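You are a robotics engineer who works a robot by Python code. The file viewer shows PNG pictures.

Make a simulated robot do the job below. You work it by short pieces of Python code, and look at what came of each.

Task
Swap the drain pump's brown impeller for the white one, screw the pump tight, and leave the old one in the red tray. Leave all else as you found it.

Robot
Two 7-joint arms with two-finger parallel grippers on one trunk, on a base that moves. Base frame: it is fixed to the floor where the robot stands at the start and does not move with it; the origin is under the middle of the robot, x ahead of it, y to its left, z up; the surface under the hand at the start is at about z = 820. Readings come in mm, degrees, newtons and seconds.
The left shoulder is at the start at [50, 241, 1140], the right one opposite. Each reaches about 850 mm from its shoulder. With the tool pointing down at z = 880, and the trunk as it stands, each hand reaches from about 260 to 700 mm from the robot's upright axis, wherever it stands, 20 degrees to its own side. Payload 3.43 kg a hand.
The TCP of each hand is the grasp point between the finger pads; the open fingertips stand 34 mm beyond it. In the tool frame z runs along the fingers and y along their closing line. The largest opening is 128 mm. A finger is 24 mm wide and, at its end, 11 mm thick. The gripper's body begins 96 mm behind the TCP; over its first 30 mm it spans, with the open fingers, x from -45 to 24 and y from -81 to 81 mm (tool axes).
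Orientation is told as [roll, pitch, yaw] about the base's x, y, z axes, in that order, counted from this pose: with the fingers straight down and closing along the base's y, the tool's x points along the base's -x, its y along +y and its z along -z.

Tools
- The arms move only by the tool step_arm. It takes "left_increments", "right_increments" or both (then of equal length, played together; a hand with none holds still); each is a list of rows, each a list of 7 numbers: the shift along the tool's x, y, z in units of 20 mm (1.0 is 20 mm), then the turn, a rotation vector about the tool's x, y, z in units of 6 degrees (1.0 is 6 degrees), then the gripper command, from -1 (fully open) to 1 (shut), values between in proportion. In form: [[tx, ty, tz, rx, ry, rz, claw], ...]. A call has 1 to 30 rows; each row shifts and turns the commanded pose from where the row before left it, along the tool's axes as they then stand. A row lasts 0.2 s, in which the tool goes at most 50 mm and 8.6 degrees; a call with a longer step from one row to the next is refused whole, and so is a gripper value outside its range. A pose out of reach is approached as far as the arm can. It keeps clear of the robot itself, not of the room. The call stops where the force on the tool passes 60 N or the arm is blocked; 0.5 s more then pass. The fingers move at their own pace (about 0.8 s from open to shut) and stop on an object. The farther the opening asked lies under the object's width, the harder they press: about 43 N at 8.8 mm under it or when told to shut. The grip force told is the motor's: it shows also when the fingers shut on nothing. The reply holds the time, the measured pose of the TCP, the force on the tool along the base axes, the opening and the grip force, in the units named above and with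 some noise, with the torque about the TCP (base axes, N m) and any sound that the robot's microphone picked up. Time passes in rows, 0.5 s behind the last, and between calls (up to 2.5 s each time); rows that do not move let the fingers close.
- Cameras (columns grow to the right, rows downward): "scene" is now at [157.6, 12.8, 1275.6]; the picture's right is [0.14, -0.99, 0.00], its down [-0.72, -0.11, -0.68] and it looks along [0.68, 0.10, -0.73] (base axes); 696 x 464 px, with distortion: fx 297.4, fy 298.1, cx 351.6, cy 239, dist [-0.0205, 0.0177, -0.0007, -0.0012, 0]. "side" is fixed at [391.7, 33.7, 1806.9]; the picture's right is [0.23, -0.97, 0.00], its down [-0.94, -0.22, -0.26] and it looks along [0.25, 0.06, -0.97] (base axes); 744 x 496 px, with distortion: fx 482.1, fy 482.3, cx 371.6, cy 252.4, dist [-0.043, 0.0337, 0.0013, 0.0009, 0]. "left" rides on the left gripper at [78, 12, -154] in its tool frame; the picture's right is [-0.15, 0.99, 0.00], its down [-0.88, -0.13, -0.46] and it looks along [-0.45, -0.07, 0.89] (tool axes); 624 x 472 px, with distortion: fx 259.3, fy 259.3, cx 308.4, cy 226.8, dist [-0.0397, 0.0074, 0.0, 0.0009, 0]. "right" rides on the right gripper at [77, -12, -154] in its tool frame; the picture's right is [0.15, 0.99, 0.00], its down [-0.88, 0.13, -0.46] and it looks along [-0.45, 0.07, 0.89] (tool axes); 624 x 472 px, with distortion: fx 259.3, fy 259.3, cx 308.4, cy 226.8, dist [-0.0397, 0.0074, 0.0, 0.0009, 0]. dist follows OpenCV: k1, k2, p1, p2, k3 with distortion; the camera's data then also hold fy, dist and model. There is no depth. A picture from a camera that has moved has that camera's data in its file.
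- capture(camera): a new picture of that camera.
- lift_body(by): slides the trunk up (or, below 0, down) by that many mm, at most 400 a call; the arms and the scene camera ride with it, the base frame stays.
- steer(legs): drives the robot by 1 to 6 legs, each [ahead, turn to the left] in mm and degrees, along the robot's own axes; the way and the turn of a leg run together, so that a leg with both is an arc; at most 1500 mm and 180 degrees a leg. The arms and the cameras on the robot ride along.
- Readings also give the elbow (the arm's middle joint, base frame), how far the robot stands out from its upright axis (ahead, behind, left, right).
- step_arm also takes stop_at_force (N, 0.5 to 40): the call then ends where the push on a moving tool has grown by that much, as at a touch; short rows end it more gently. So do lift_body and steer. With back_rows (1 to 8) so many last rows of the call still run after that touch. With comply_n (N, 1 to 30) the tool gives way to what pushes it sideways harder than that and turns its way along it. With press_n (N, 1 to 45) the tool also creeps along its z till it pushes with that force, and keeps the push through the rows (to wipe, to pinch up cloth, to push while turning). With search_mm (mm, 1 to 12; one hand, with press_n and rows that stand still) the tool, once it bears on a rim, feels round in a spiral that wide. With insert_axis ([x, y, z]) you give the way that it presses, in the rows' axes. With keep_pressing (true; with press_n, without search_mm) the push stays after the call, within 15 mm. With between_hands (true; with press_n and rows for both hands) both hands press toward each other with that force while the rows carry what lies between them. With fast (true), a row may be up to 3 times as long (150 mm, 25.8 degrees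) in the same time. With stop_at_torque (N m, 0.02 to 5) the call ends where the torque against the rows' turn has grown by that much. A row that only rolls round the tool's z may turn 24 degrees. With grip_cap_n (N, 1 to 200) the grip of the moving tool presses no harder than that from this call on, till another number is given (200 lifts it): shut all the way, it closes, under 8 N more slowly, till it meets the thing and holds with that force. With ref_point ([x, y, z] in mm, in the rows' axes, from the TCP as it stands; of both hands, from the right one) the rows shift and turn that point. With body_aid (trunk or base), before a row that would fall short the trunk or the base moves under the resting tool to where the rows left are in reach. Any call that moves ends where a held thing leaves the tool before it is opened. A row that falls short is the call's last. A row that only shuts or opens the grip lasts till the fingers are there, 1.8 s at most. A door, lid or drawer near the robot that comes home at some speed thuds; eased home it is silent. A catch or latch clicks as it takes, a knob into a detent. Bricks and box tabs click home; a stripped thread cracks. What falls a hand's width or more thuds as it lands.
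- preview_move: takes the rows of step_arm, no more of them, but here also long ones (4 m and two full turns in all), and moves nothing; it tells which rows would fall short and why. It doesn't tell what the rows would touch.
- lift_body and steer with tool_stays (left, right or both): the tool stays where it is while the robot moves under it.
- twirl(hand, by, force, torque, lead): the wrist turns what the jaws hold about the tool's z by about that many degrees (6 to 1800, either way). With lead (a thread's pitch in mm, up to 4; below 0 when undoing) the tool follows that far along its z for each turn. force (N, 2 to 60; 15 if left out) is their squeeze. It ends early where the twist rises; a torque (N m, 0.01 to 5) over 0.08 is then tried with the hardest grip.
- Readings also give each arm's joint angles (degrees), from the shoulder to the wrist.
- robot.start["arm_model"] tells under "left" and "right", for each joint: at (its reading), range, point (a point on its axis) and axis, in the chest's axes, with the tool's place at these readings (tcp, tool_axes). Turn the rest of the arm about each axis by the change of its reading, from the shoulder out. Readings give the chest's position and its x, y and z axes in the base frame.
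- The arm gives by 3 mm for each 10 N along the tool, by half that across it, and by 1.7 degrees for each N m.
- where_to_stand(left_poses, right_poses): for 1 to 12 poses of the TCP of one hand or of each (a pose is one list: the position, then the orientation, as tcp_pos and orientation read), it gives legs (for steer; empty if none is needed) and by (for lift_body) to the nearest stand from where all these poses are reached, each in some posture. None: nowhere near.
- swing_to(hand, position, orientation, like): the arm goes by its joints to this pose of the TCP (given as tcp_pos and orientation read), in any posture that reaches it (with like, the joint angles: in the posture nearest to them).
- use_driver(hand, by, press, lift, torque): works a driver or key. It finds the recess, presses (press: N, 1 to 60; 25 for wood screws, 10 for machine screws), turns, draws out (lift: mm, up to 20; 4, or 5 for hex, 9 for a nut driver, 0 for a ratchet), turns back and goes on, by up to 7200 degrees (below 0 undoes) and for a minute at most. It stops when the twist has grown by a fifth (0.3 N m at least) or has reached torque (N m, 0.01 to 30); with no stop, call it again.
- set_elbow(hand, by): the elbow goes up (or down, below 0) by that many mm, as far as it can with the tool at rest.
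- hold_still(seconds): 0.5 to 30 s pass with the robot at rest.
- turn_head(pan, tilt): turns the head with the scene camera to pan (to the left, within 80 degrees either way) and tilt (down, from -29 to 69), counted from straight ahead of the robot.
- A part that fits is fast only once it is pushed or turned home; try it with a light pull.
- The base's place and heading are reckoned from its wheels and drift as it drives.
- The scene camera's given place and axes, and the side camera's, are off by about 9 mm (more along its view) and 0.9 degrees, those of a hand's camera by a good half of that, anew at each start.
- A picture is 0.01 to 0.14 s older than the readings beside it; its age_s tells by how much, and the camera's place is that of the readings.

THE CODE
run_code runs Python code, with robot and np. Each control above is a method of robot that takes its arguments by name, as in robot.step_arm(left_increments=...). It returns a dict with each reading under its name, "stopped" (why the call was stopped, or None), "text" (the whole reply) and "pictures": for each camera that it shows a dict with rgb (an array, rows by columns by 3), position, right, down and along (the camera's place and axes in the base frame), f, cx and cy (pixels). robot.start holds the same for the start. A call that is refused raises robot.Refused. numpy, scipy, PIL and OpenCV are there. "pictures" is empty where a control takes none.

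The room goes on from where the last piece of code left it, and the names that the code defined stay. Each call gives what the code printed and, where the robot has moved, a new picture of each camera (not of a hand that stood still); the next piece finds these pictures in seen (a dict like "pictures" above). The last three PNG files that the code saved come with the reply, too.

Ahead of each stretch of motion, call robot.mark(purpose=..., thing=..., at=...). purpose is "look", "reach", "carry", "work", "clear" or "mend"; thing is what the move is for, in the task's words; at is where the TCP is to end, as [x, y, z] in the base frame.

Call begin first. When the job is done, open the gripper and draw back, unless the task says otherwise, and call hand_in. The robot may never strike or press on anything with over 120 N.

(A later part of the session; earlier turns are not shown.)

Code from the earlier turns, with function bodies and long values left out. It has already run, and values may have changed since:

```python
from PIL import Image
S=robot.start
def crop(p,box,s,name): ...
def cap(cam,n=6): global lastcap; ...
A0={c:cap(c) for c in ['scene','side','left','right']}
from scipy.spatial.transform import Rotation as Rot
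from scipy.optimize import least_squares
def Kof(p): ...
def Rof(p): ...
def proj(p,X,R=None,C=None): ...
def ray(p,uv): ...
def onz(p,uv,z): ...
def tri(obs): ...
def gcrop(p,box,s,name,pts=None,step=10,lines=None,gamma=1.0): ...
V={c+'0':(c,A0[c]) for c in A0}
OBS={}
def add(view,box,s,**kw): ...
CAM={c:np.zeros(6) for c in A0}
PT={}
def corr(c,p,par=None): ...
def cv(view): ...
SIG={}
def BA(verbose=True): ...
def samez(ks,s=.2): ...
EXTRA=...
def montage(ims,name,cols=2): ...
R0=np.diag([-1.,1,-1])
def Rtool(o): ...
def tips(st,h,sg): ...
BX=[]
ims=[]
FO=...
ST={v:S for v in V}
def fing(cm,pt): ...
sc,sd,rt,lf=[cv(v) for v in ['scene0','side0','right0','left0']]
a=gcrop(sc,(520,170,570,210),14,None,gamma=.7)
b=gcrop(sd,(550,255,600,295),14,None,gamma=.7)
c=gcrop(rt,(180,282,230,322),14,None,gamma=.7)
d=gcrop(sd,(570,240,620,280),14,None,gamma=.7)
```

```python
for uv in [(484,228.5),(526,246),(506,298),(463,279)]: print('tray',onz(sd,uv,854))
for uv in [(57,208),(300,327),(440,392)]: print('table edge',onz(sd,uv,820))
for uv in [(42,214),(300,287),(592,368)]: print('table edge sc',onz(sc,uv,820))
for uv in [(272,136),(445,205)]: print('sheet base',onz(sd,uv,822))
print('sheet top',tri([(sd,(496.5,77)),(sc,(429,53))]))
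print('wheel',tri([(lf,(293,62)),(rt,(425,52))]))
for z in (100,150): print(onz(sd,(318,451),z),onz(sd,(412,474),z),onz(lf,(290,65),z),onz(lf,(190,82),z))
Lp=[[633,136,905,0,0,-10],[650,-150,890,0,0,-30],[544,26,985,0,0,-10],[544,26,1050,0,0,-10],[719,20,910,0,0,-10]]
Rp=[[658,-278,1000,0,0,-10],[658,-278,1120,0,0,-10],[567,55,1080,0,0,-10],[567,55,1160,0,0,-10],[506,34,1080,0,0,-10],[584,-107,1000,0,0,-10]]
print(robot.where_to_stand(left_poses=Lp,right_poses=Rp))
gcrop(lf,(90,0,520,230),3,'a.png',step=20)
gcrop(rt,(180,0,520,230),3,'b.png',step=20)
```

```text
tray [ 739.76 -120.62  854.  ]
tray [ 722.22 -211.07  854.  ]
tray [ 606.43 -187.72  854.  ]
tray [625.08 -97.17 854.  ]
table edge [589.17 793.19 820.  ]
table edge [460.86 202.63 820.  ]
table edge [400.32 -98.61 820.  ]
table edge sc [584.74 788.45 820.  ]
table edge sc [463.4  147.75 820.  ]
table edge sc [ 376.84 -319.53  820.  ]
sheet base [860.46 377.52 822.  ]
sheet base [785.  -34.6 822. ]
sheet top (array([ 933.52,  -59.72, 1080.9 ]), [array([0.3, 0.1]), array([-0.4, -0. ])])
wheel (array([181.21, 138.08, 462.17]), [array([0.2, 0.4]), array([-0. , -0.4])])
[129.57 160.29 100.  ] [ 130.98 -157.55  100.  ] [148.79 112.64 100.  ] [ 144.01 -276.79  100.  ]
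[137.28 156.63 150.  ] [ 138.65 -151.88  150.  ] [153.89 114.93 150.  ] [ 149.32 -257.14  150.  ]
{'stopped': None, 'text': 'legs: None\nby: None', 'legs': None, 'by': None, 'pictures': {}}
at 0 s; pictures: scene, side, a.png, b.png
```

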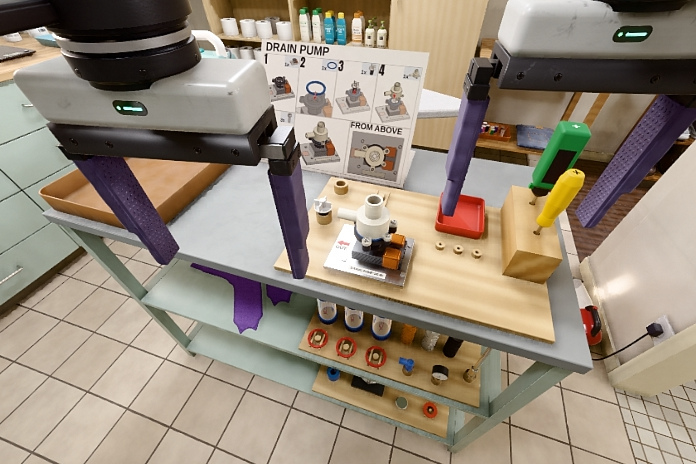

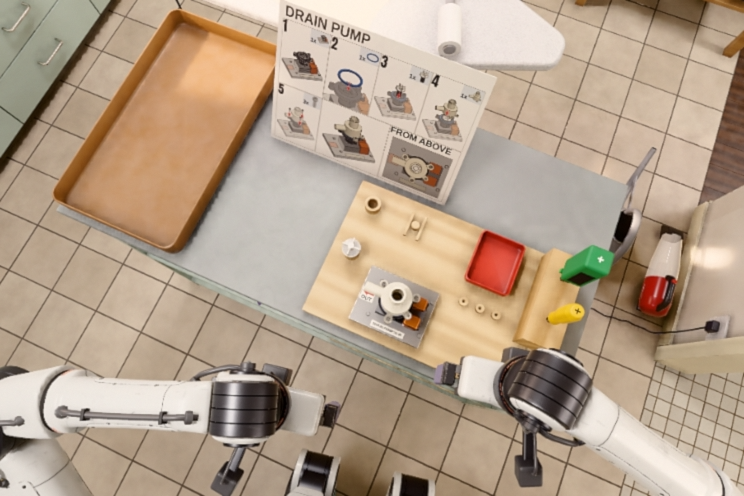

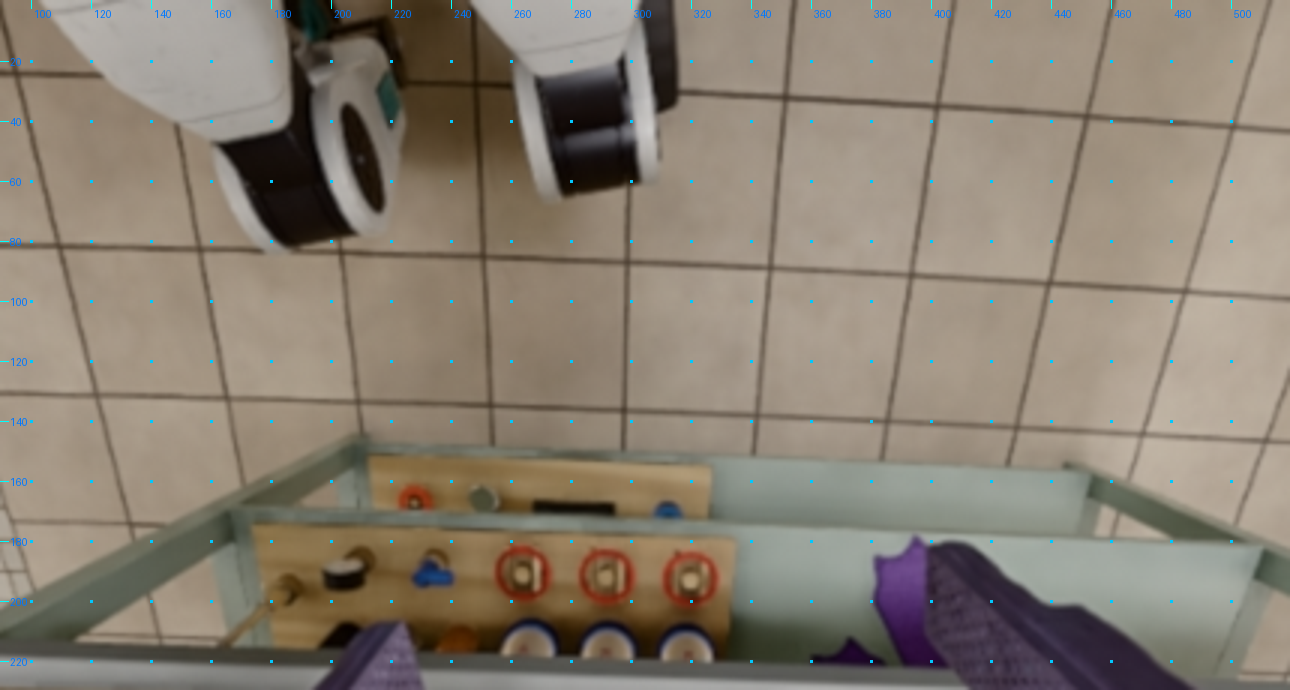

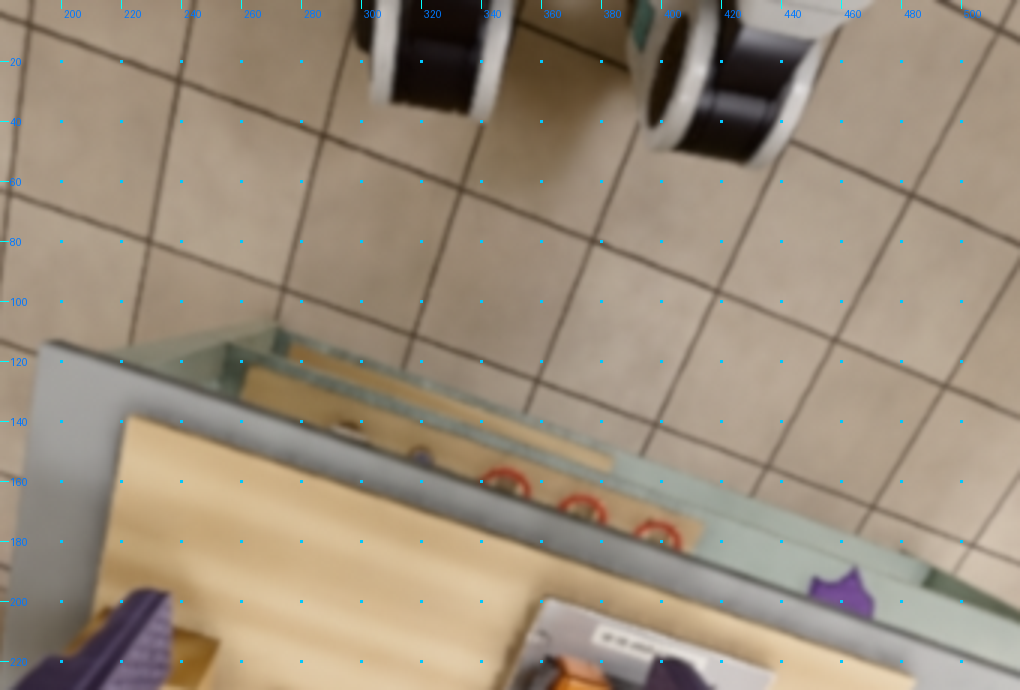

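```python
AM=S['arm_model']
def fk(h,q,pts=False):
    m=AM[h]; R=np.eye(3); t=np.zeros(3); js=[]
    for i in range(7):
        a=np.array(m['axis'][i]); a=a/np.linalg.norm(a); p=np.array(m['point'][i])
        js.append(R@p+t)
        Ri=Rot.from_rotvec(a*np.radians(q[i]-m['at'][i])).as_matrix()
        t=t+R@(p-Ri@p); R=R@Ri
    T=np.array(m['tool_axes']).T
    if pts: return js
    return R@np.array(m['tcp'])+t,R@T
def ik(h,pos,ori,base,q0=None):
    Rb=Rot.from_euler('z',base[3],degrees=True).as_matrix(); p=Rb.T@(np.array(pos)-base[:3]); R=Rb.T@(Rtool(ori) if np.ndim(ori)==1 else ori)
    rg=np.array(AM[h]['range']); q0=np.array(AM[h]['at'] if q0 is None else q0,float)
    def f(q):
        a,b=fk(h,q); return np.r_[a-p,np.degrees(Rot.from_matrix(b@R.T).as_rotvec())*4,(q-q0)*.01]
    s=least_squares(f,np.clip(q0,rg[:,0]+3.01,rg[:,1]-3.01),bounds=(rg[:,0]+3,rg[:,1]-3),max_nfev=60)
    return s.x,np.linalg.norm(s.fun[:6])
Lp=[[633,136,905,0,0,-10],[655,-140,890,0,0,-30],[544,26,985,0,0,-10],[544,26,1050,0,0,-10],[719,20,910,0,0,-10]]
for base in [(150,-15,1200,-10),(150,-20,1160,-15)]:
    print(base)
    for h,PP in (('left',Lp),('right',Rp)):
        for p in PP: print(h,p,*ik(h,p[:3],p[3:],np.array(base,float)))
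print(robot.where_to_stand(left_poses=Lp,right_poses=Rp)['text'])
print(robot.where_to_stand(left_poses=Lp)['text'])
print(robot.where_to_stand(right_poses=Rp)['text'])
```

```text
(150, -15, 1200, -10)
left [633, 136, 905, 0, 0, -10] [  92.86   49.14 -104.49  104.82   88.65  -77.61   55.58] 0.0013783033028297535
left [655, -140, 890, 0, 0, -30] [  88.5    -1.88 -103.3    59.45   95.5   -77.85   40.91] 0.005694360646934402
left [544, 26, 985, 0, 0, -10] [100.45  34.54 -97.58 116.06  97.03 -84.81  80.62] 0.0009010539657151701
left [544, 26, 1050, 0, 0, -10] [107.06  34.39 -92.82 113.82 105.62 -90.62  79.16] 0.0005001347815019033
left [719, 20, 910, 0, 0, -10] [  91.2    22.34 -102.5    71.46   94.95  -78.95   48.51] 0.0032681920554701125
right [658, -278, 1000, 0, 0, -10] [  92.98   29.74  -88.1    77.04  -88.23   93.87 -132.6 ] 0.0014380387796053037
right [658, -278, 1120, 0, 0, -10] [ 103.81   26.12  -83.51   69.28  -82.54  106.03 -135.09] 0.0022298743461378703
right [567, 55, 1080, 0, 0, -10] [103.74 -13.4  -84.03  67.2  -78.65  97.59 -97.96] 0.002387577131266443
right [567, 55, 1160, 0, 0, -10] [ 112.46  -15.92  -79.48   57.85  -73.42  104.54 -102.11] 0.0036002495839033834
right [506, 34, 1080, 0, 0, -10] [104.2   -6.17 -82.62  86.65 -76.16  96.45 -85.49] 0.0012421753215619696
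right [584, -107, 1000, 0, 0, -10] [  93.28   14.95  -87.58   91.31  -86.75   93.18 -103.49] 0.0007230164042352588
(150, -20, 1160, -15)
left [633, 136, 905, 0, 0, -10] [  97.33   58.95 -102.57  111.08   91.28  -82.79   56.62] 0.0013820197492423367
left [655, -140, 890, 0, 0, -30] [  92.88    8.13 -101.21   70.3    96.39  -80.82   46.38] 0.003837263158193187
left [544, 26, 985, 0, 0, -10] [105.13  42.32 -94.82 120.39 102.36 -89.05  82.49] 0.0007445412269067107
left [544, 26, 1050, 0, 0, -10] [111.71  41.38 -90.15 116.4  110.96 -95.36  80.98] 0.00027398156680344795
left [719, 20, 910, 0, 0, -10] [  95.44   32.3  -101.14   80.14   95.98  -82.72   52.  ] 0.0023085073335497954
right [658, -278, 1000, 0, 0, -10] [  96.8    19.89  -86.95   68.14  -86.02   97.33 -136.33] 0.002397568006760206
right [658, -278, 1120, 0, 0, -10] [ 107.95   14.46  -83.26   55.82  -81.42  108.85 -141.19] 0.004255340262600014
right [567, 55, 1080, 0, 0, -10] [ 115.12  -20.    -89.95   58.06  -65.44   94.13 -105.84] 5.291934049715594
right [567, 55, 1160, 0, 0, -10] [ 125.54  -20.    -89.95   50.93  -56.15   98.36 -110.72] 14.702690302953938
right [506, 34, 1080, 0, 0, -10] [109.28 -13.16 -79.74  77.37 -72.71  99.33 -91.36] 0.0016768054644256678
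right [584, -107, 1000, 0, 0, -10] [  97.52    6.84  -85.61   83.6   -83.13   96.04 -107.6 ] 0.00098188271687301
legs: None
by: None
legs: [[0.0, -45.0], [106.1, 0.0], [0.0, 15.0]]
by: 0.0
legs: [[0.0, 26.6], [167.7, 0.0], [0.0, -11.6]]
by: 0.0
at 0 s; pictures: scene, side
```

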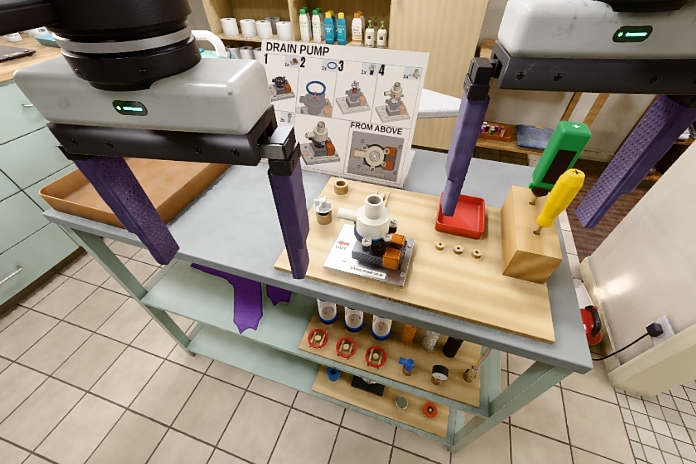

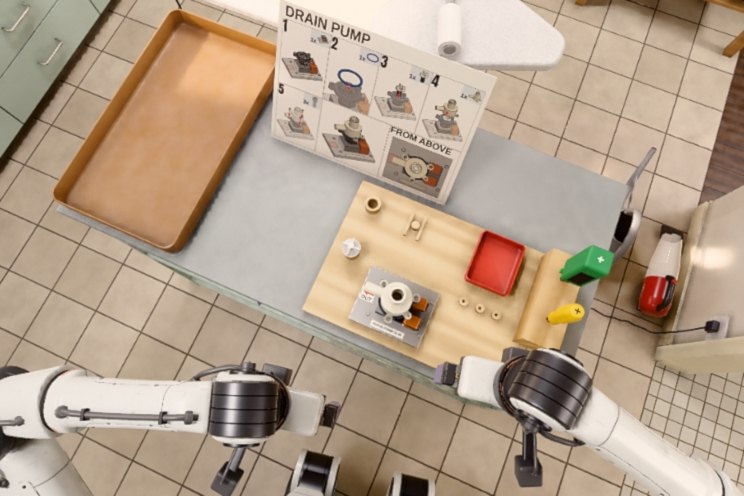

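```python
base=np.array((152,-11,1200,-6.))
for h,PP in (('left',Lp),('right',Rp)):
    for p in PP: print(h,p,*ik(h,p[:3],p[3:],base))
robot.mark(purpose="reach",thing="electric screwdriver",at=[658,-278,1000])
r=robot.lift_body(by=60); print(r['stopped'],r['chest position'])
r=robot.steer(legs=[[152,-6]]); print(r['text'])
```

```text
left [633, 136, 905, 0, 0, -10] [  92.47   42.3  -103.94  100.83   89.49  -77.6    54.35] 0.0013606808489134122
left [655, -140, 890, 0, 0, -30] [  87.85   -9.45 -103.47   51.61   96.55  -78.42   36.64] 0.007718630712253077
left [544, 26, 985, 0, 0, -10] [100.23  28.49 -97.33 112.03  97.45 -84.43  78.6 ] 0.0008492345436585734
left [544, 26, 1050, 0, 0, -10] [106.69  28.43 -92.62 109.84 105.61 -90.09  77.08] 0.0006143772902428447
left [719, 20, 910, 0, 0, -10] [  90.75   14.95 -102.33   65.26   95.8   -79.3    45.67] 0.004233945215775037
right [658, -278, 1000, 0, 0, -10] [  92.77   37.32  -87.67   83.03  -88.3    94.24 -130.19] 0.0010545365548335728
right [658, -278, 1120, 0, 0, -10] [ 103.65   33.65  -82.84   75.59  -82.31  106.97 -132.2 ] 0.0015554504383003132
right [567, 55, 1080, 0, 0, -10] [103.21  -7.23 -83.98  73.58 -78.55  97.73 -93.73] 0.0017217104129243705
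right [567, 55, 1160, 0, 0, -10] [111.67  -9.54 -79.65  64.89 -72.91 104.54 -97.44] 0.0025600890466252087
right [506, 34, 1080, 0, 0, -10] [103.92  -0.92 -82.62  91.6  -75.79  96.55 -81.77] 0.0011995746968813997
right [584, -107, 1000, 0, 0, -10] [  92.98   21.31  -87.18   96.69  -86.78   93.55 -100.46] 0.0007961321704716015
None [-0.7, 1.1, 1200.6]
clock: 3.0
left_tcp_pos: [506.0, 112.2, 1135.2]
left_orientation: [0.0, 0.0, -6.0]
left_force: [0.0, -0.3, -0.3]
left_ft_torque: [-0.01, 0.05, -0.02]
left_grip_width: 127.9
left_finger_force: 0.0
left_joint angles: [116.4, 43.3, -85.3, 118.4, 118.2, -100.2, 78.6]
left_elbow: [461.6, 399.3, 1310.9]
right_tcp_pos: [559.5, -176.5, 1157.7]
right_orientation: [-0.1, 0.0, -5.8]
right_force: [-0.4, -0.1, -0.6]
right_ft_torque: [-0.02, 0.01, 0.0]
right_grip_width: 127.9
right_finger_force: 0.1
right_joint angles: [107.4, 31.2, -76.7, 96.9, -71.5, 109.6, -109.3]
right_elbow: [424.6, -423.0, 1288.3]
trunk travel left (down, up): [-372.0, 29.0]
robot x, y, heading: [155.6, -7.8, -5.6]
stands out: [467.0, 280.0, 500.0, 451.0]
chest position: [152.1, -7.4, 1201.1]
chest axes: [[0.9948, -0.1021, -0.0005], [0.1021, 0.9948, 0.0], [0.0005, 0.0, 1.0]]
head pan, tilt: [8.3, 46.8]
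at 3 s; pictures: scene, right, left, side
```

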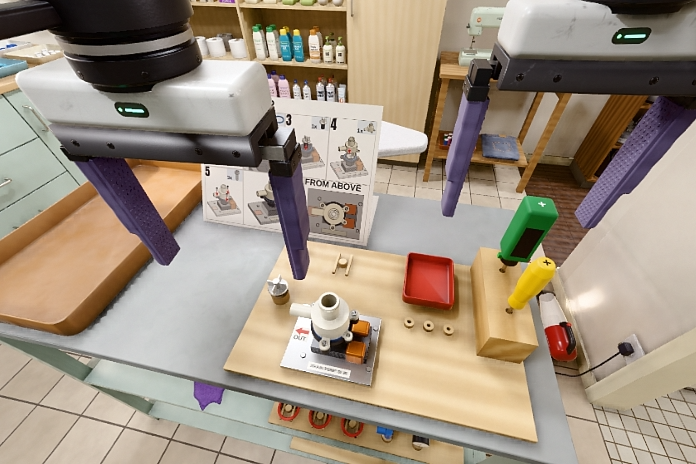

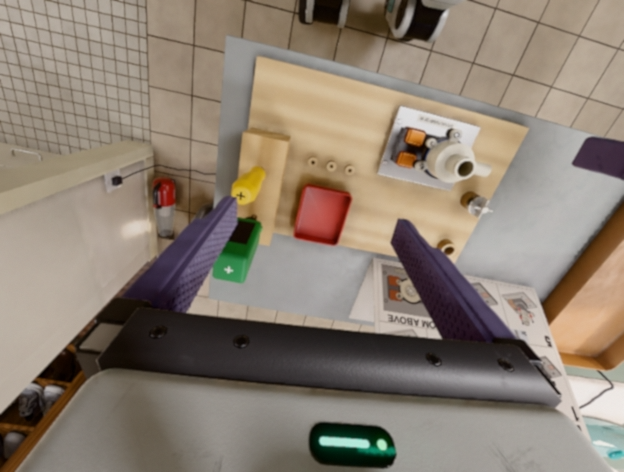

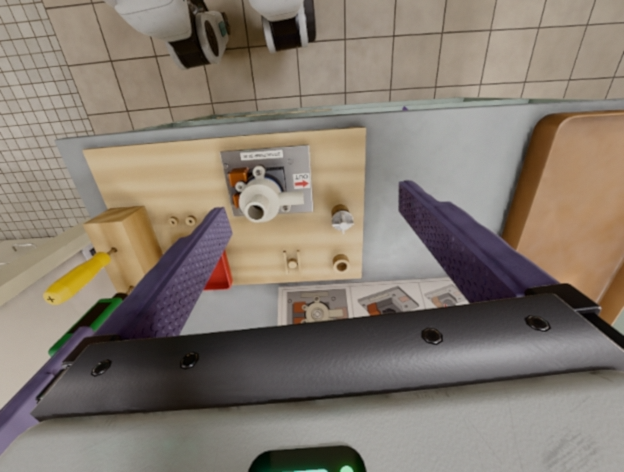

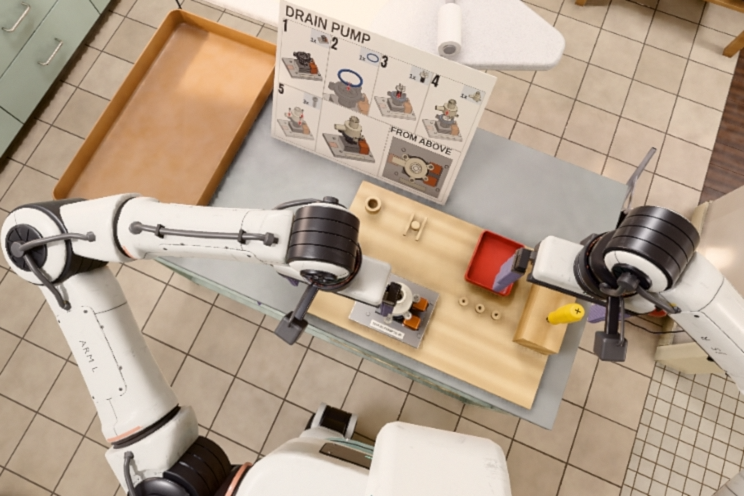

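```python
st1=r
for c in ['scene','left','right']:
    V[c+'1']=(c,cap(c)); ST[c+'1']=r
    print(c,V[c+'1'][1]['position'],seen[c]['position'],V[c+'1'][1]['right']*100)
def show(view,box,s,name,gamma=1.0,pts=True):
    p=cv(view); ks=list(PT); uv=proj(p,[PT[k] for k in ks])
    return gcrop(p,box,s,name,pts=uv if pts else None,gamma=gamma)
show('scene1',(260,240,400,395),8,'a.png',pts=False)
show('left1',(210,120,375,290),7,'b.png',pts=False)
show('right1',(370,100,535,265),7,'c.png',pts=False)
```

```text
scene [ 310.6  -10.6 1336.5] [ 310.6  -10.6 1336.5] [  4.27 -99.91   0.  ]
left [ 429.   131.  1288.2] [ 429.   131.  1288.2] [24.59 96.93  0.04]
right [ 480.6 -179.7 1311.7] [ 480.6 -179.7 1311.7] [-4.53 99.89 -0.04]
at 3 s; pictures: a.png, b.png, c.png
```

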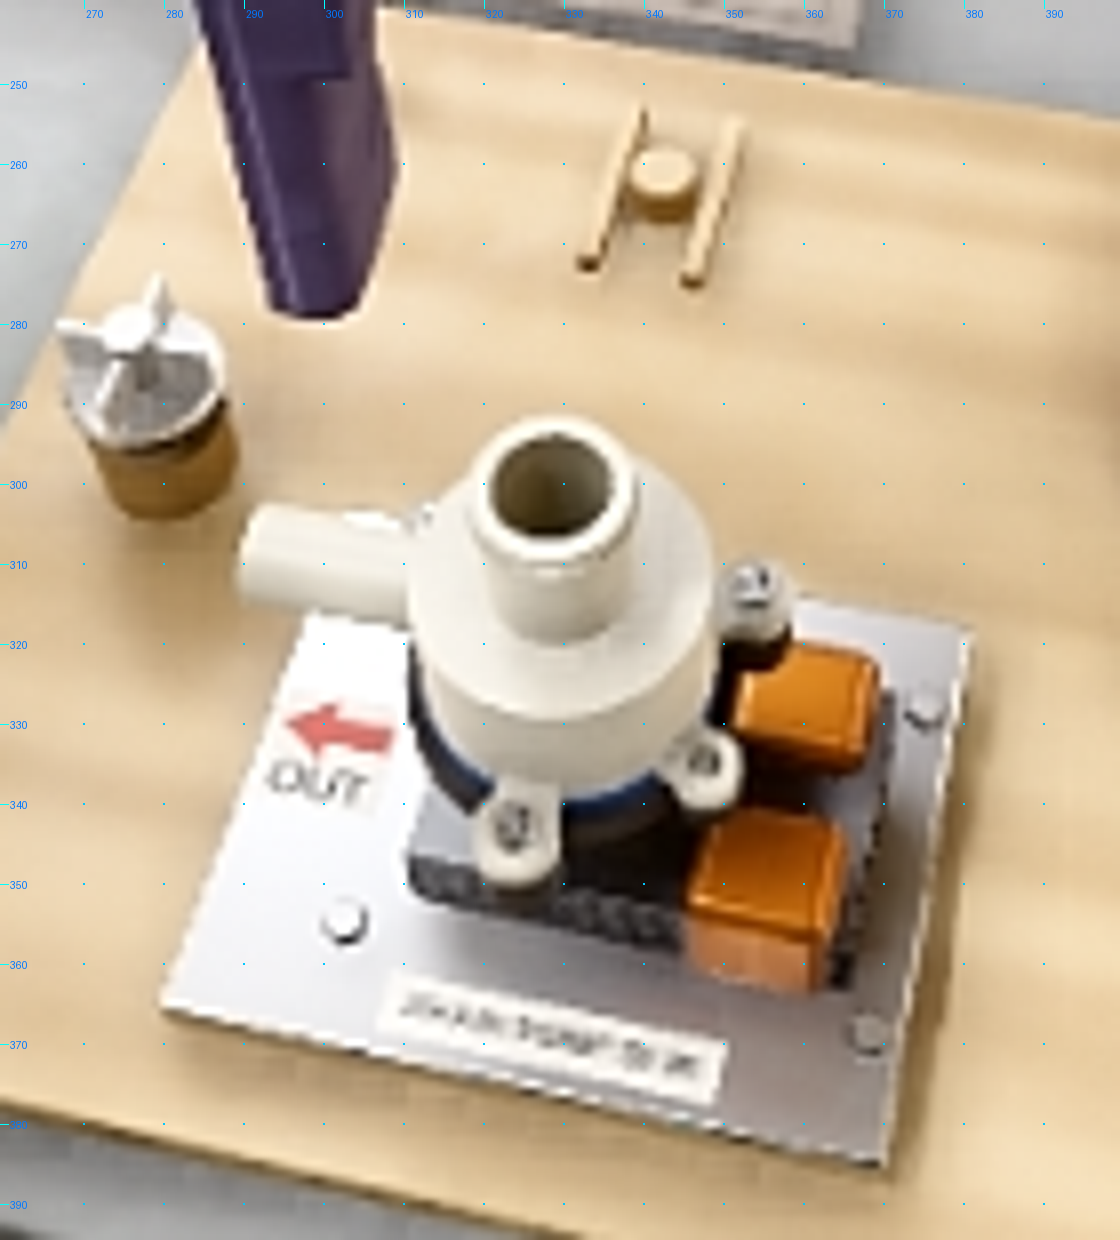

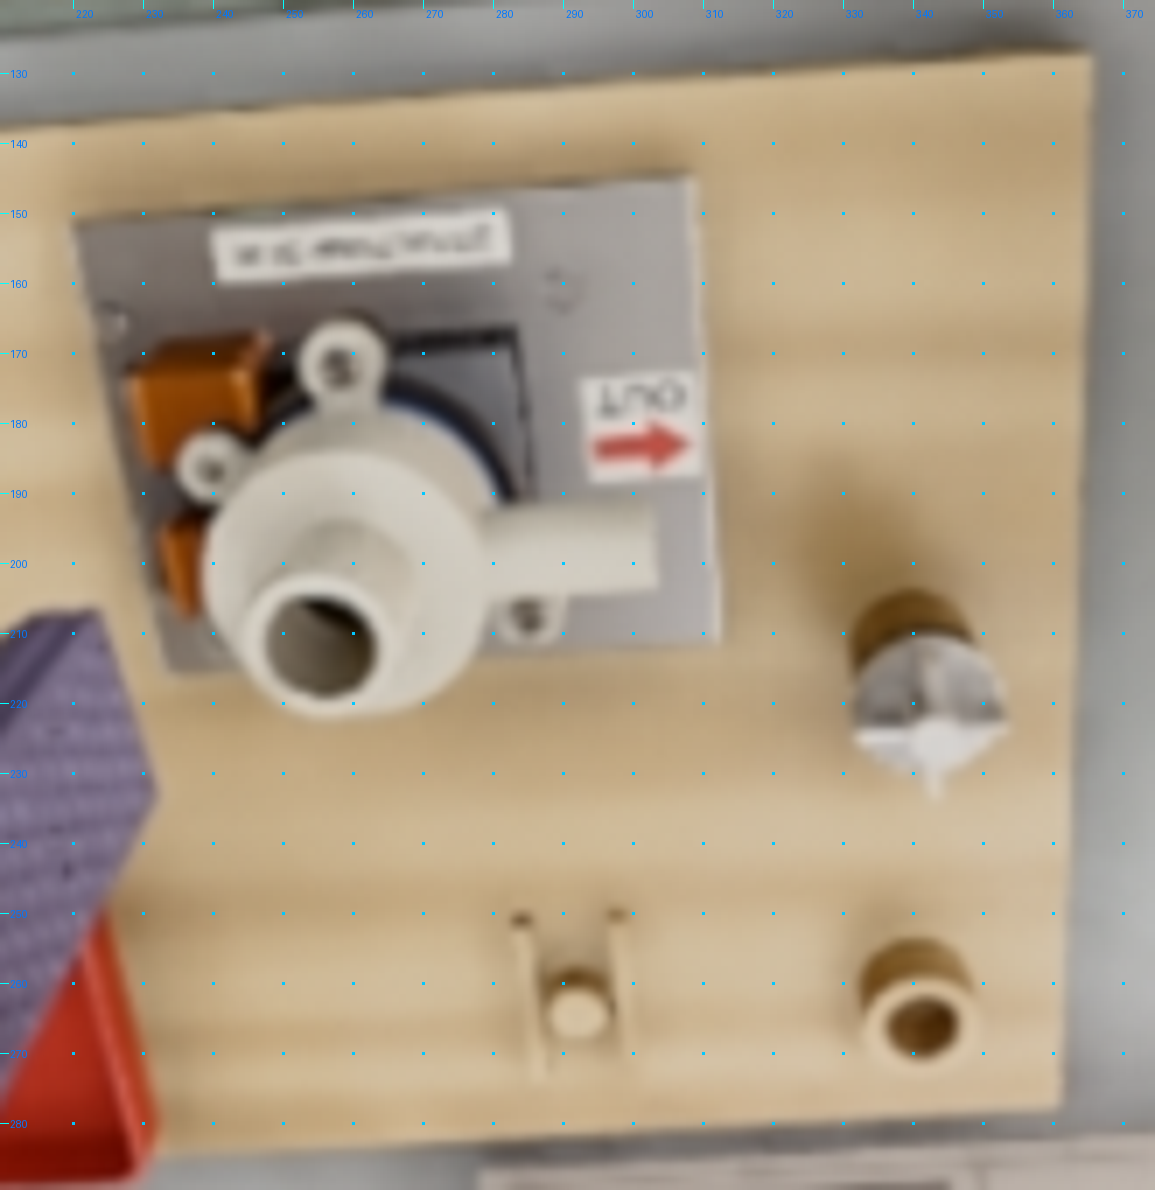

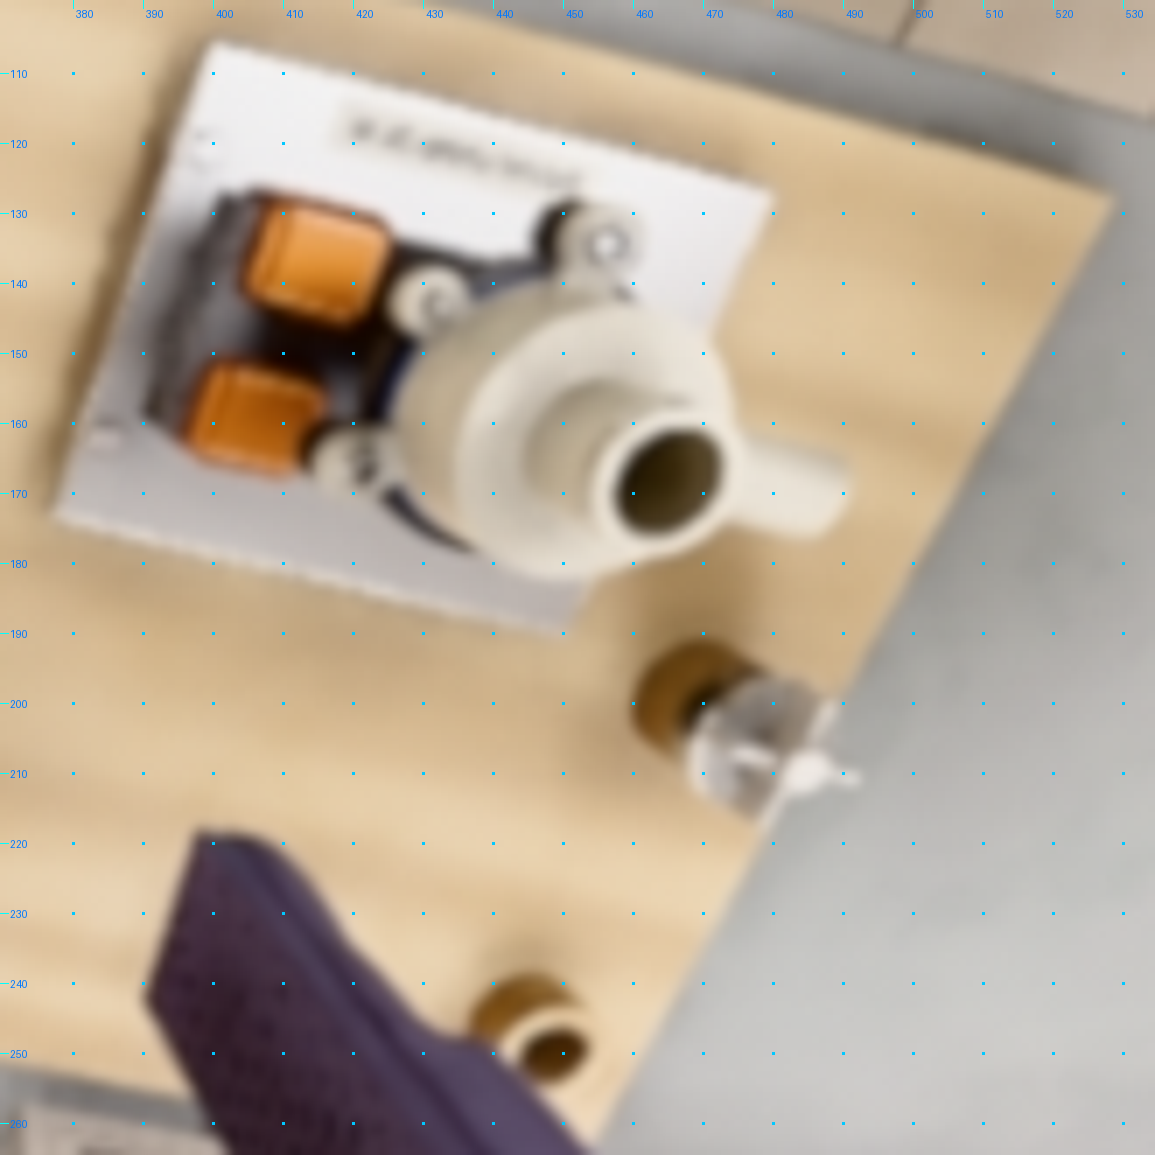

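```python
show('scene1',(395,190,565,370),7,'a.png',pts=False)
show('left1',(35,140,215,365),5.5,'b.png',pts=False)
show('right1',(205,120,365,290),7,'c.png',pts=False)
```

```text
at 3 s; pictures: a.png, b.png, c.png
```

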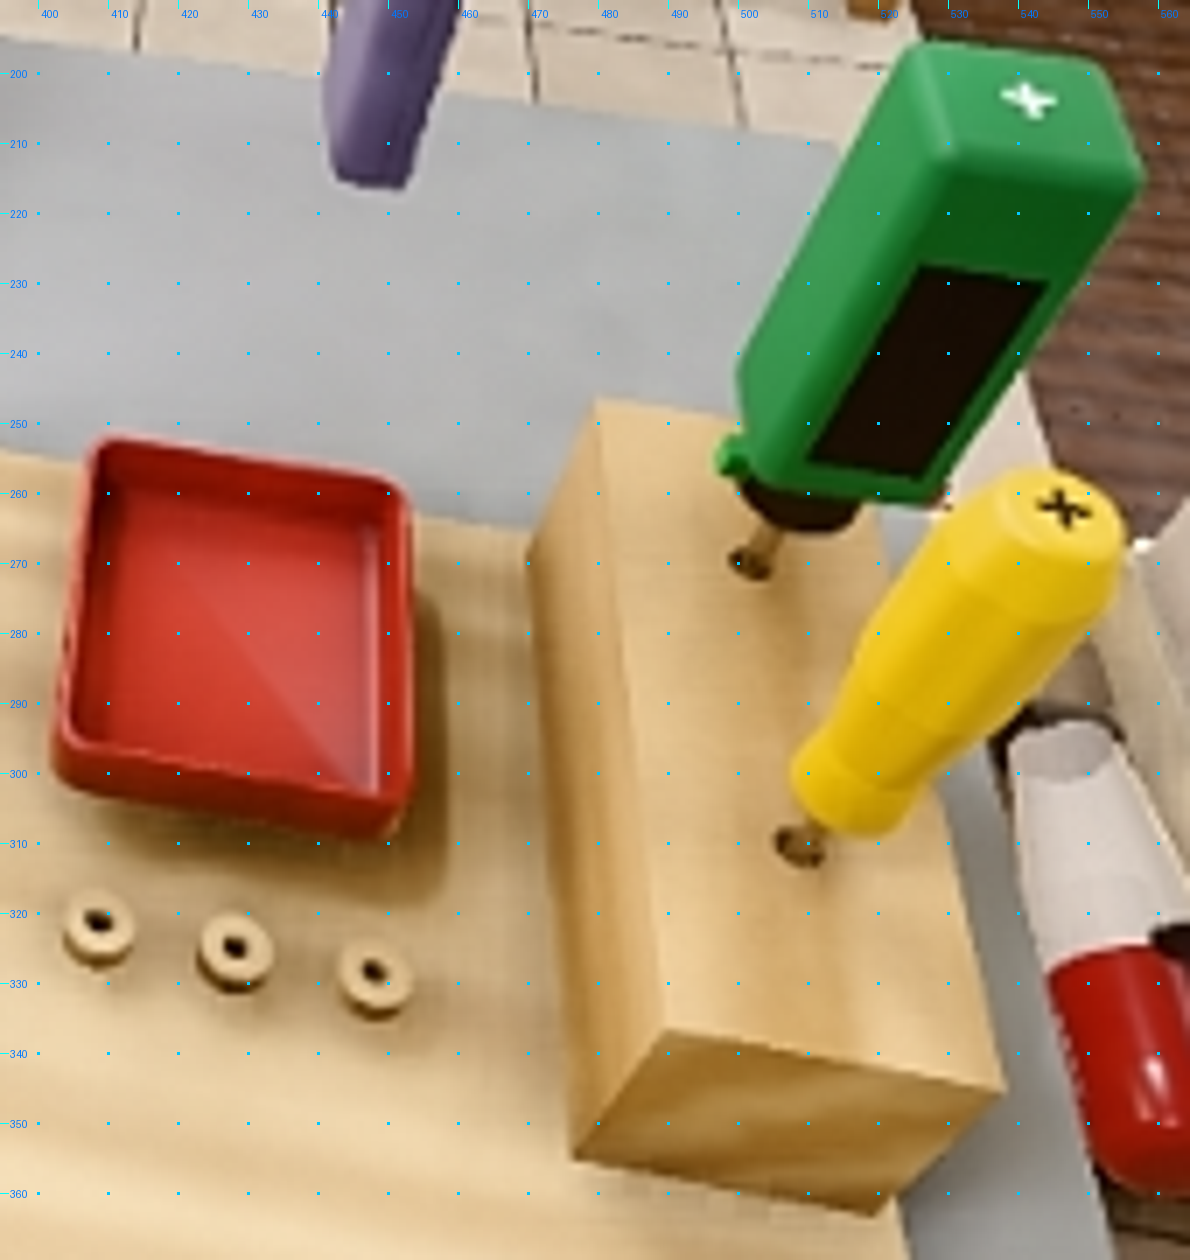

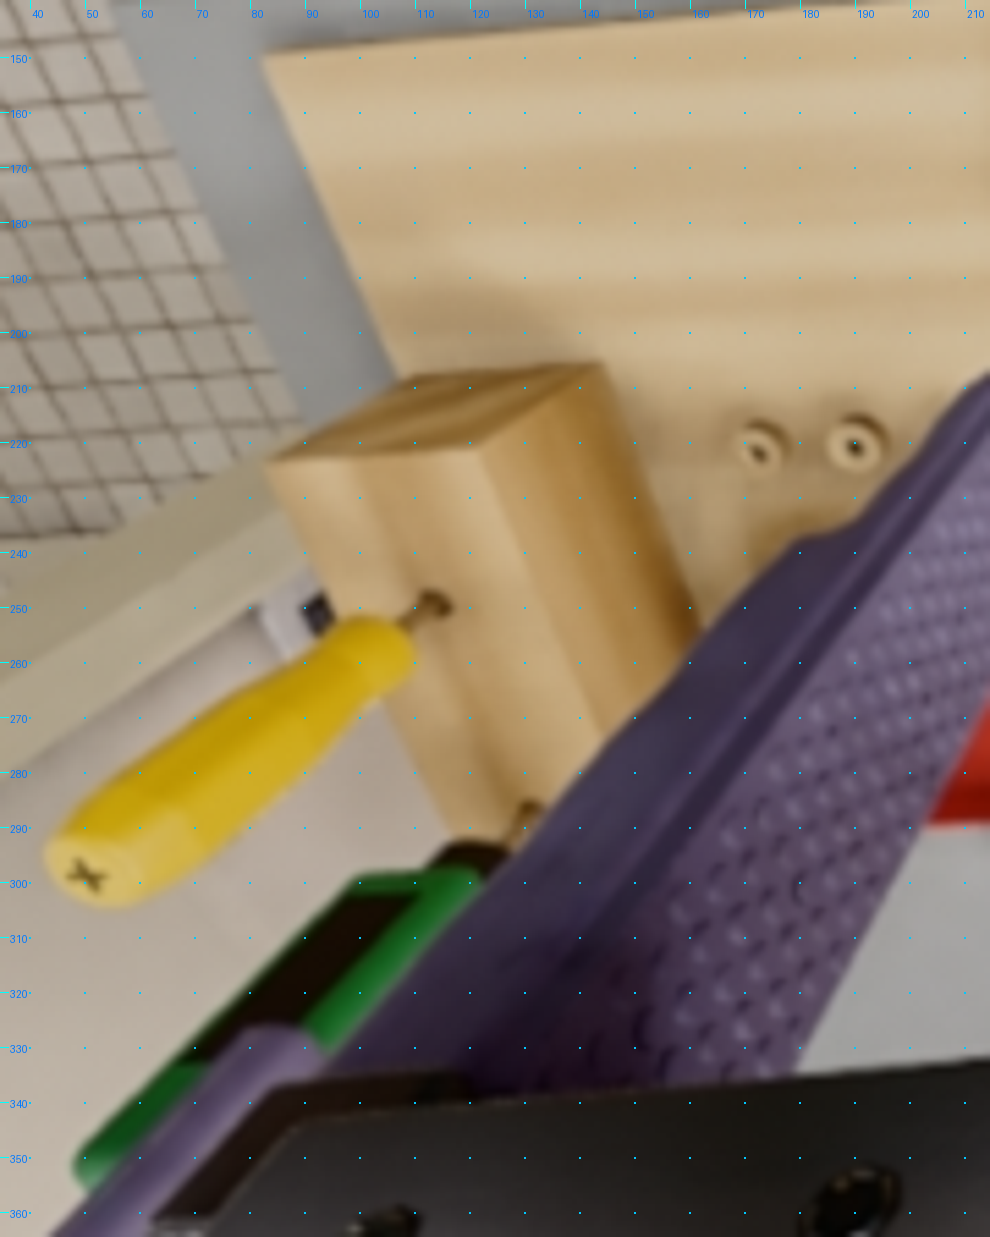

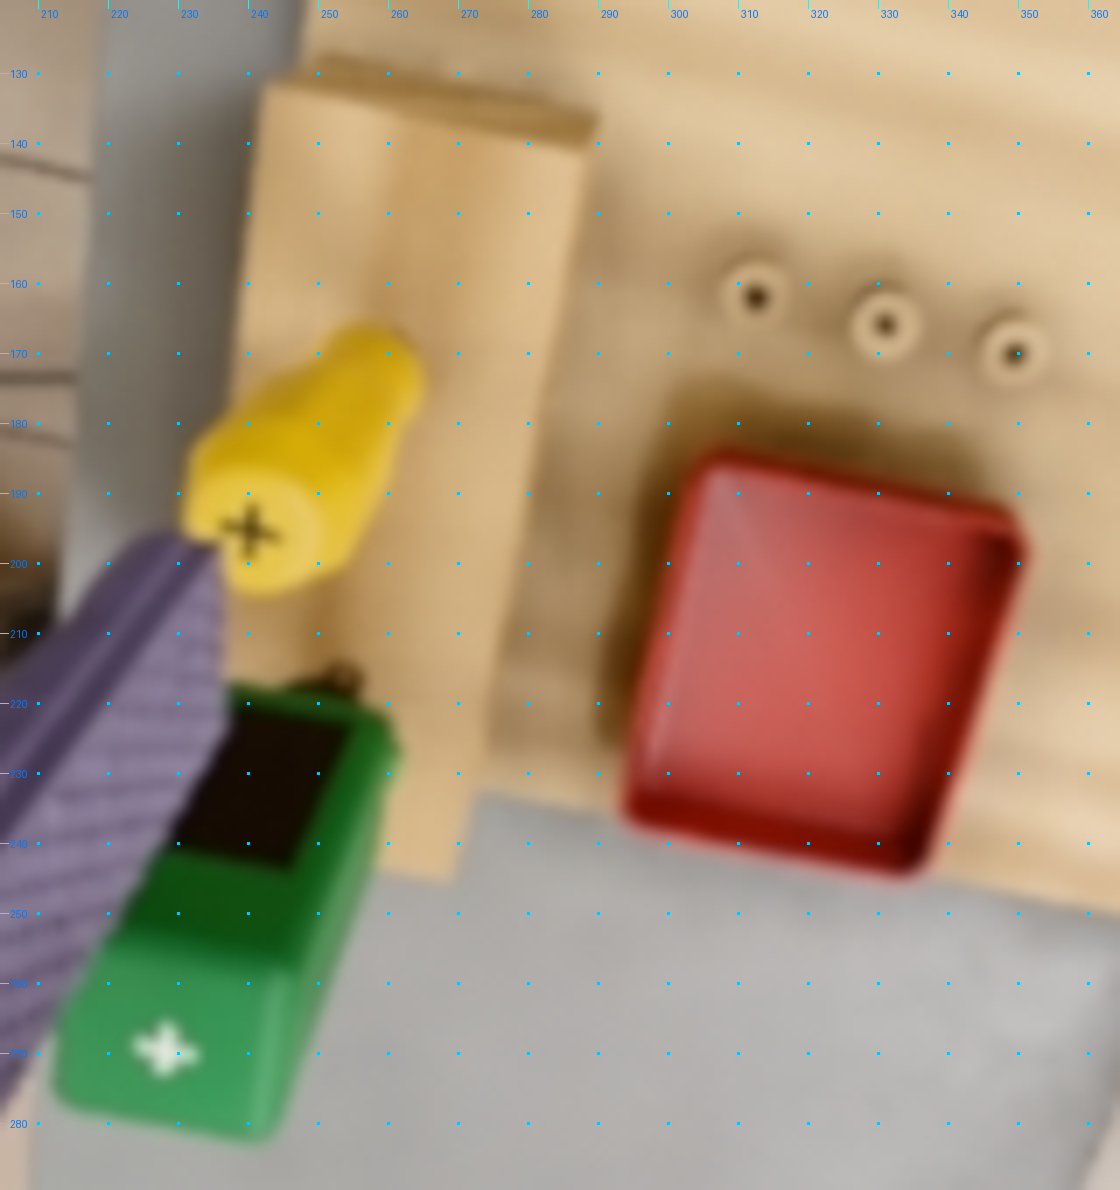

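```python
add('scene1',(260,240),8,inlet=(552,486),sA=(514,826),sB=(752,585),pin=(704,760),plNL=(158,1007),plNR=(886,1163),plFR=(976,626),imp=(131,326),arrow=(281,722),peg=(663,171))
add('left1',(210,120),7,inlet=(322,647),sA=(340,369),sC=(529,616),pin=(211,470),plNL=(697,173),plNR=(70,219),plFR=(170,678),plFL=(724,643),imp=(936,738),arrow=(693,443),peg=(578,1013),cup=(923,1027),bdNL=(1093,53),bdFL=(1060,1107))
add('right1',(370,100),7,inlet=(669,481),sA=(606,243),sB=(367,466),pin=(438,305),plNL=(775,193),plNR=(210,38),plFR=(50,519),imp=(807,772),cup=(555,1056),bdNL=(1117,197))
add('scene1',(395,190),7,h1=(99,922),h2=(235,947),h3=(374,971),gx=(1029,100),yx=(1065,508),ghole=(750,563),yhole=(800,847),bkNL=(666,1028),bkNR=(1006,1090),bkFL=(598,398),bkNLb=(571,1157),padTL=(921,263),padTR=(1049,283),padBL=(804,459),padBR=(917,477))
add('left1',(35,140),5.5,h2=(855,447),h3=(759,453),yx=(86,877),yhole=(433,605),bkNL=(480,449),bkNR=(262,461),bkNLb=(603,360))
add('right1',(205,120),7,h1=(1015,353),h2=(885,325),h3=(756,297),gx=(166,1049),yx=(251,531),bkNL=(586,152),bkNR=(265,85),bkFL=(453,883),bkNLb=(600,116),padTL=(292,874),padBL=(353,715))
OBS['padTL'].update(scene0=np.array((558.4,149)),side0=np.array((580.5,271.7)))
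OBS['padTR'].update(scene0=np.array((576.8,151)),side0=np.array((595.3,277.7)))
OBS['padBL'].update(scene0=np.array((540.7,181.7)),side0=np.array((566.5,279)))
FO+=[('scene1','right',1,1,(452.4,216.6)),('scene1','left',-1,1,(293.5,278.8)),('right1','right',1,1,(397.5,217.7)),('right1','right',1,-1,(389.6,242.2)),('right1','right',-1,1,(236.8,196.6)),('right1','right',-1,-1,(237.3,222.5))]
CAM['odo']=np.zeros(6)
def cvx(v,cm):
    c,p=V[v]; q=corr(c,p,cm[c])
    if v in('scene0','left0','right0') or c=='side':
        o=cm['odo']; R=Rot.from_rotvec(np.radians(o[3:])).as_matrix(); c0=np.array([0,0,1200.])
        q['position']=R@(q['position']-c0)+c0+o[:3]
        for k in('right','down','along'): q[k]=R@q[k]
    return q
def cv(v): return cvx(v,CAM)
def fing(cm,pt):
    r=[]; qs={}
    for v,h,sg,xs,uv in FO:
        st=ST[v]; R=Rtool(st[h+'_orientation']); X=np.array(st[h+'_tcp_pos'])+R@np.array([xs*11.7,sg*st[h+'_grip_width']/2,33.8])
        c,p=V[v]
        if v not in qs: qs[v]=corr(c,p,cm[c])
        r.append((proj(qs[v],X)[0]-uv)/0.8)
    return np.array(r)
EXTRA[-1]=fing
EXTRA.append(lambda cm,pt: cm['odo'][[2,3,4]]/np.array([.7,.08,.08]))
def BA(verbose=True):
    names=[k for k in OBS if len(OBS[k])>=2]
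    cams=list(CAM)
    for k in names:
        if k not in PT: PT[k]=tri([(cv(v),uv) for v,uv in OBS[k].items()])[0]
    x0=np.concatenate([CAM[c] for c in cams]+[PT[k] for k in names])
    byv={v:[k for k in names if v in OBS[k]] for v in V}
    def un(x): return {c:x[6*i:6*i+6] for i,c in enumerate(cams)},{k:x[6*len(cams)+3*i:6*len(cams)+3*i+3] for i,k in enumerate(names)}
    def f(x):
        cm,pt=un(x); r=[]
        for v,ks in byv.items():
            if not ks: continue
            q=cvx(v,cm)
            r.append(((proj(q,[pt[k] for k in ks])-np.array([OBS[k][v] for k in ks]))/np.array([SIG.get(k,0.4) for k in ks])[:,None]).ravel())
        for c in cams:
            s=1 if c in('scene','side') else .8
            r.append(cm[c]/(s*np.array([7,7,9,.6,.6,.6])))
        for e in EXTRA: r.append(np.atleast_1d(e(cm,pt)).ravel())
        return np.concatenate(r)
    s=least_squares(f,x0,loss='soft_l1',f_scale=2.,max_nfev=15); cm,pt=un(s.x)
    sd=np.sqrt(np.diag(np.linalg.pinv(s.jac.T@s.jac))); sc,sp=un(sd)
    CAM.update(cm); PT.update(pt)
    if verbose:
        for c in cams: print(c,cm[c],sc[c])
        for k in (names if verbose is True else verbose): print(k,pt[k],sp[k],'maxres %.2f'%max(np.linalg.norm(proj(cv(v),pt[k])[0]-uv) for v,uv in OBS[k].items()),len(OBS[k]))
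BA(); print((fing(CAM,PT)*.8).T)
sc=cv('scene1')
for z in (935,938,941): print('bar',onz(sc,(497.5,254.8),z),onz(sc,(530,260.5),z))
gcrop(sc,(485,235,545,280),16,'a.png',gamma=.7)
```

```text
scene [ 3.14 -4.57  8.63  0.41  0.31  0.85] [1.1  1.   0.5  0.18 0.15 0.08]
side [-3.07 -2.51  0.95 -0.18 -0.01  0.19] [3.17 3.37 1.73 0.23 0.2  0.13]
left [-1.83 -0.77  7.7   0.16  0.07  0.06] [0.7  0.72 0.64 0.18 0.15 0.09]
right [-7.1  -7.81 -7.38  0.65 -0.25  0.5 ] [0.71 0.76 0.68 0.19 0.15 0.09]
odo [ 1.61  0.89 -0.37  0.01 -0.02  0.01] [0.64 1.02 0.58 0.06 0.06 0.08]
cup [745.47 118.21 851.78] [1.63 0.95 1.99] maxres 0.29 5
inlet [546.54  27.96 968.92] [0.7  0.41 1.04] maxres 0.31 5
sA [508.81  34.79 913.72] [0.77 0.47 1.18] maxres 0.88 6
sB [558.71  -7.36 913.8 ] [0.9  0.5  1.19] maxres 0.39 5
pin [522.77   0.76 913.06] [0.79 0.45 1.19] maxres 0.69 7
plNL [501.17 112.45 842.55] [0.97 0.65 1.47] maxres 0.56 7
plNR [473.94 -34.6  842.64] [0.91 0.57 1.47] maxres 0.77 6
plFR [591.01 -56.31 842.52] [1.14 0.64 1.48] maxres 0.88 6
plFL [618.08  90.32 842.62] [1.29 0.75 1.49] maxres 0.36 4
imp [637.04 137.97 886.77] [1.22 0.78 1.71] maxres 0.35 5
bdFL [801.16 153.06 830.37] [2.09 1.15 1.81] maxres 0.23 3
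arrow [563.51  96.04 842.77] [1.14 0.72 1.49] maxres 0.88 4
sC [570.85  56.89 913.77] [0.98 0.65 1.2 ] maxres 0.27 2
bdNL [498.67 209.05 830.42] [1.08 0.95 1.79] maxres 0.65 4
h1 [ 587.12 -106.57  838.48] [1.17 0.68 1.59] maxres 0.28 5
h2 [ 580.7  -141.22  838.48] [1.14 0.72 1.59] maxres 0.50 6
h3 [ 574.6  -175.53  838.49] [1.14 0.79 1.59] maxres 0.62 6
gx [ 660.75 -278.48 1055.94] [1.17 0.89 1.23] maxres 0.22 4
yx [ 575.57 -263.46 1026.7 ] [0.79 0.76 1.08] maxres 0.58 5
ghole [ 658.07 -274.83  902.71] [3.24 2.27 3.33] maxres 0.12 2
yhole [ 576.08 -260.92  901.24] [1.4  1.34 1.91] maxres 0.47 3
bkNL [ 531.17 -217.22  899.75] [0.93 0.81 1.52] maxres 0.78 5
bkNR [ 518.75 -286.15  899.63] [1.   1.03 1.6 ] maxres 0.53 4
bkFL [ 718.36 -251.89  899.76] [1.57 1.02 1.54] maxres 0.31 4
bkNLb [ 531.29 -217.33  830.4 ] [1.11 0.97 1.76] maxres 0.71 6
peg [722.86  20.78 841.36] [1.69 0.81 2.17] maxres 0.23 4
padTL [ 642.58 -261.69 1025.23] [1.13 0.85 1.31] maxres 0.37 4
padTR [ 637.04 -286.6  1026.01] [1.27 1.07 1.37] maxres 0.19 3
padBL [ 642.71 -262.16  961.01] [1.32 0.96 1.6 ] maxres 1.15 4
[[ 0.59  0.05 -1.18  1.11 -0.3  -0.34 -0.3   0.08  0.33  1.01 -3.31 -2.37 -1.26 -2.05  0.55 -1.27  0.43  0.42  2.19  1.15]
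 [-0.37  0.1   0.22 -0.21 -0.08 -0.16 -0.26  0.41 -0.13  0.11 -0.88 -0.78 -0.05 -0.17 -0.21 -0.66 -0.52 -0.17  0.28  1.15]]
bar [ 666.23 -258.36  935.  ] [ 654.36 -310.82  935.  ]
bar [ 663.62 -256.51  938.  ] [ 651.84 -308.58  938.  ]
bar [ 661.01 -254.67  941.  ] [ 649.32 -306.34  941.  ]
at 3 s; pictures: a.png
```

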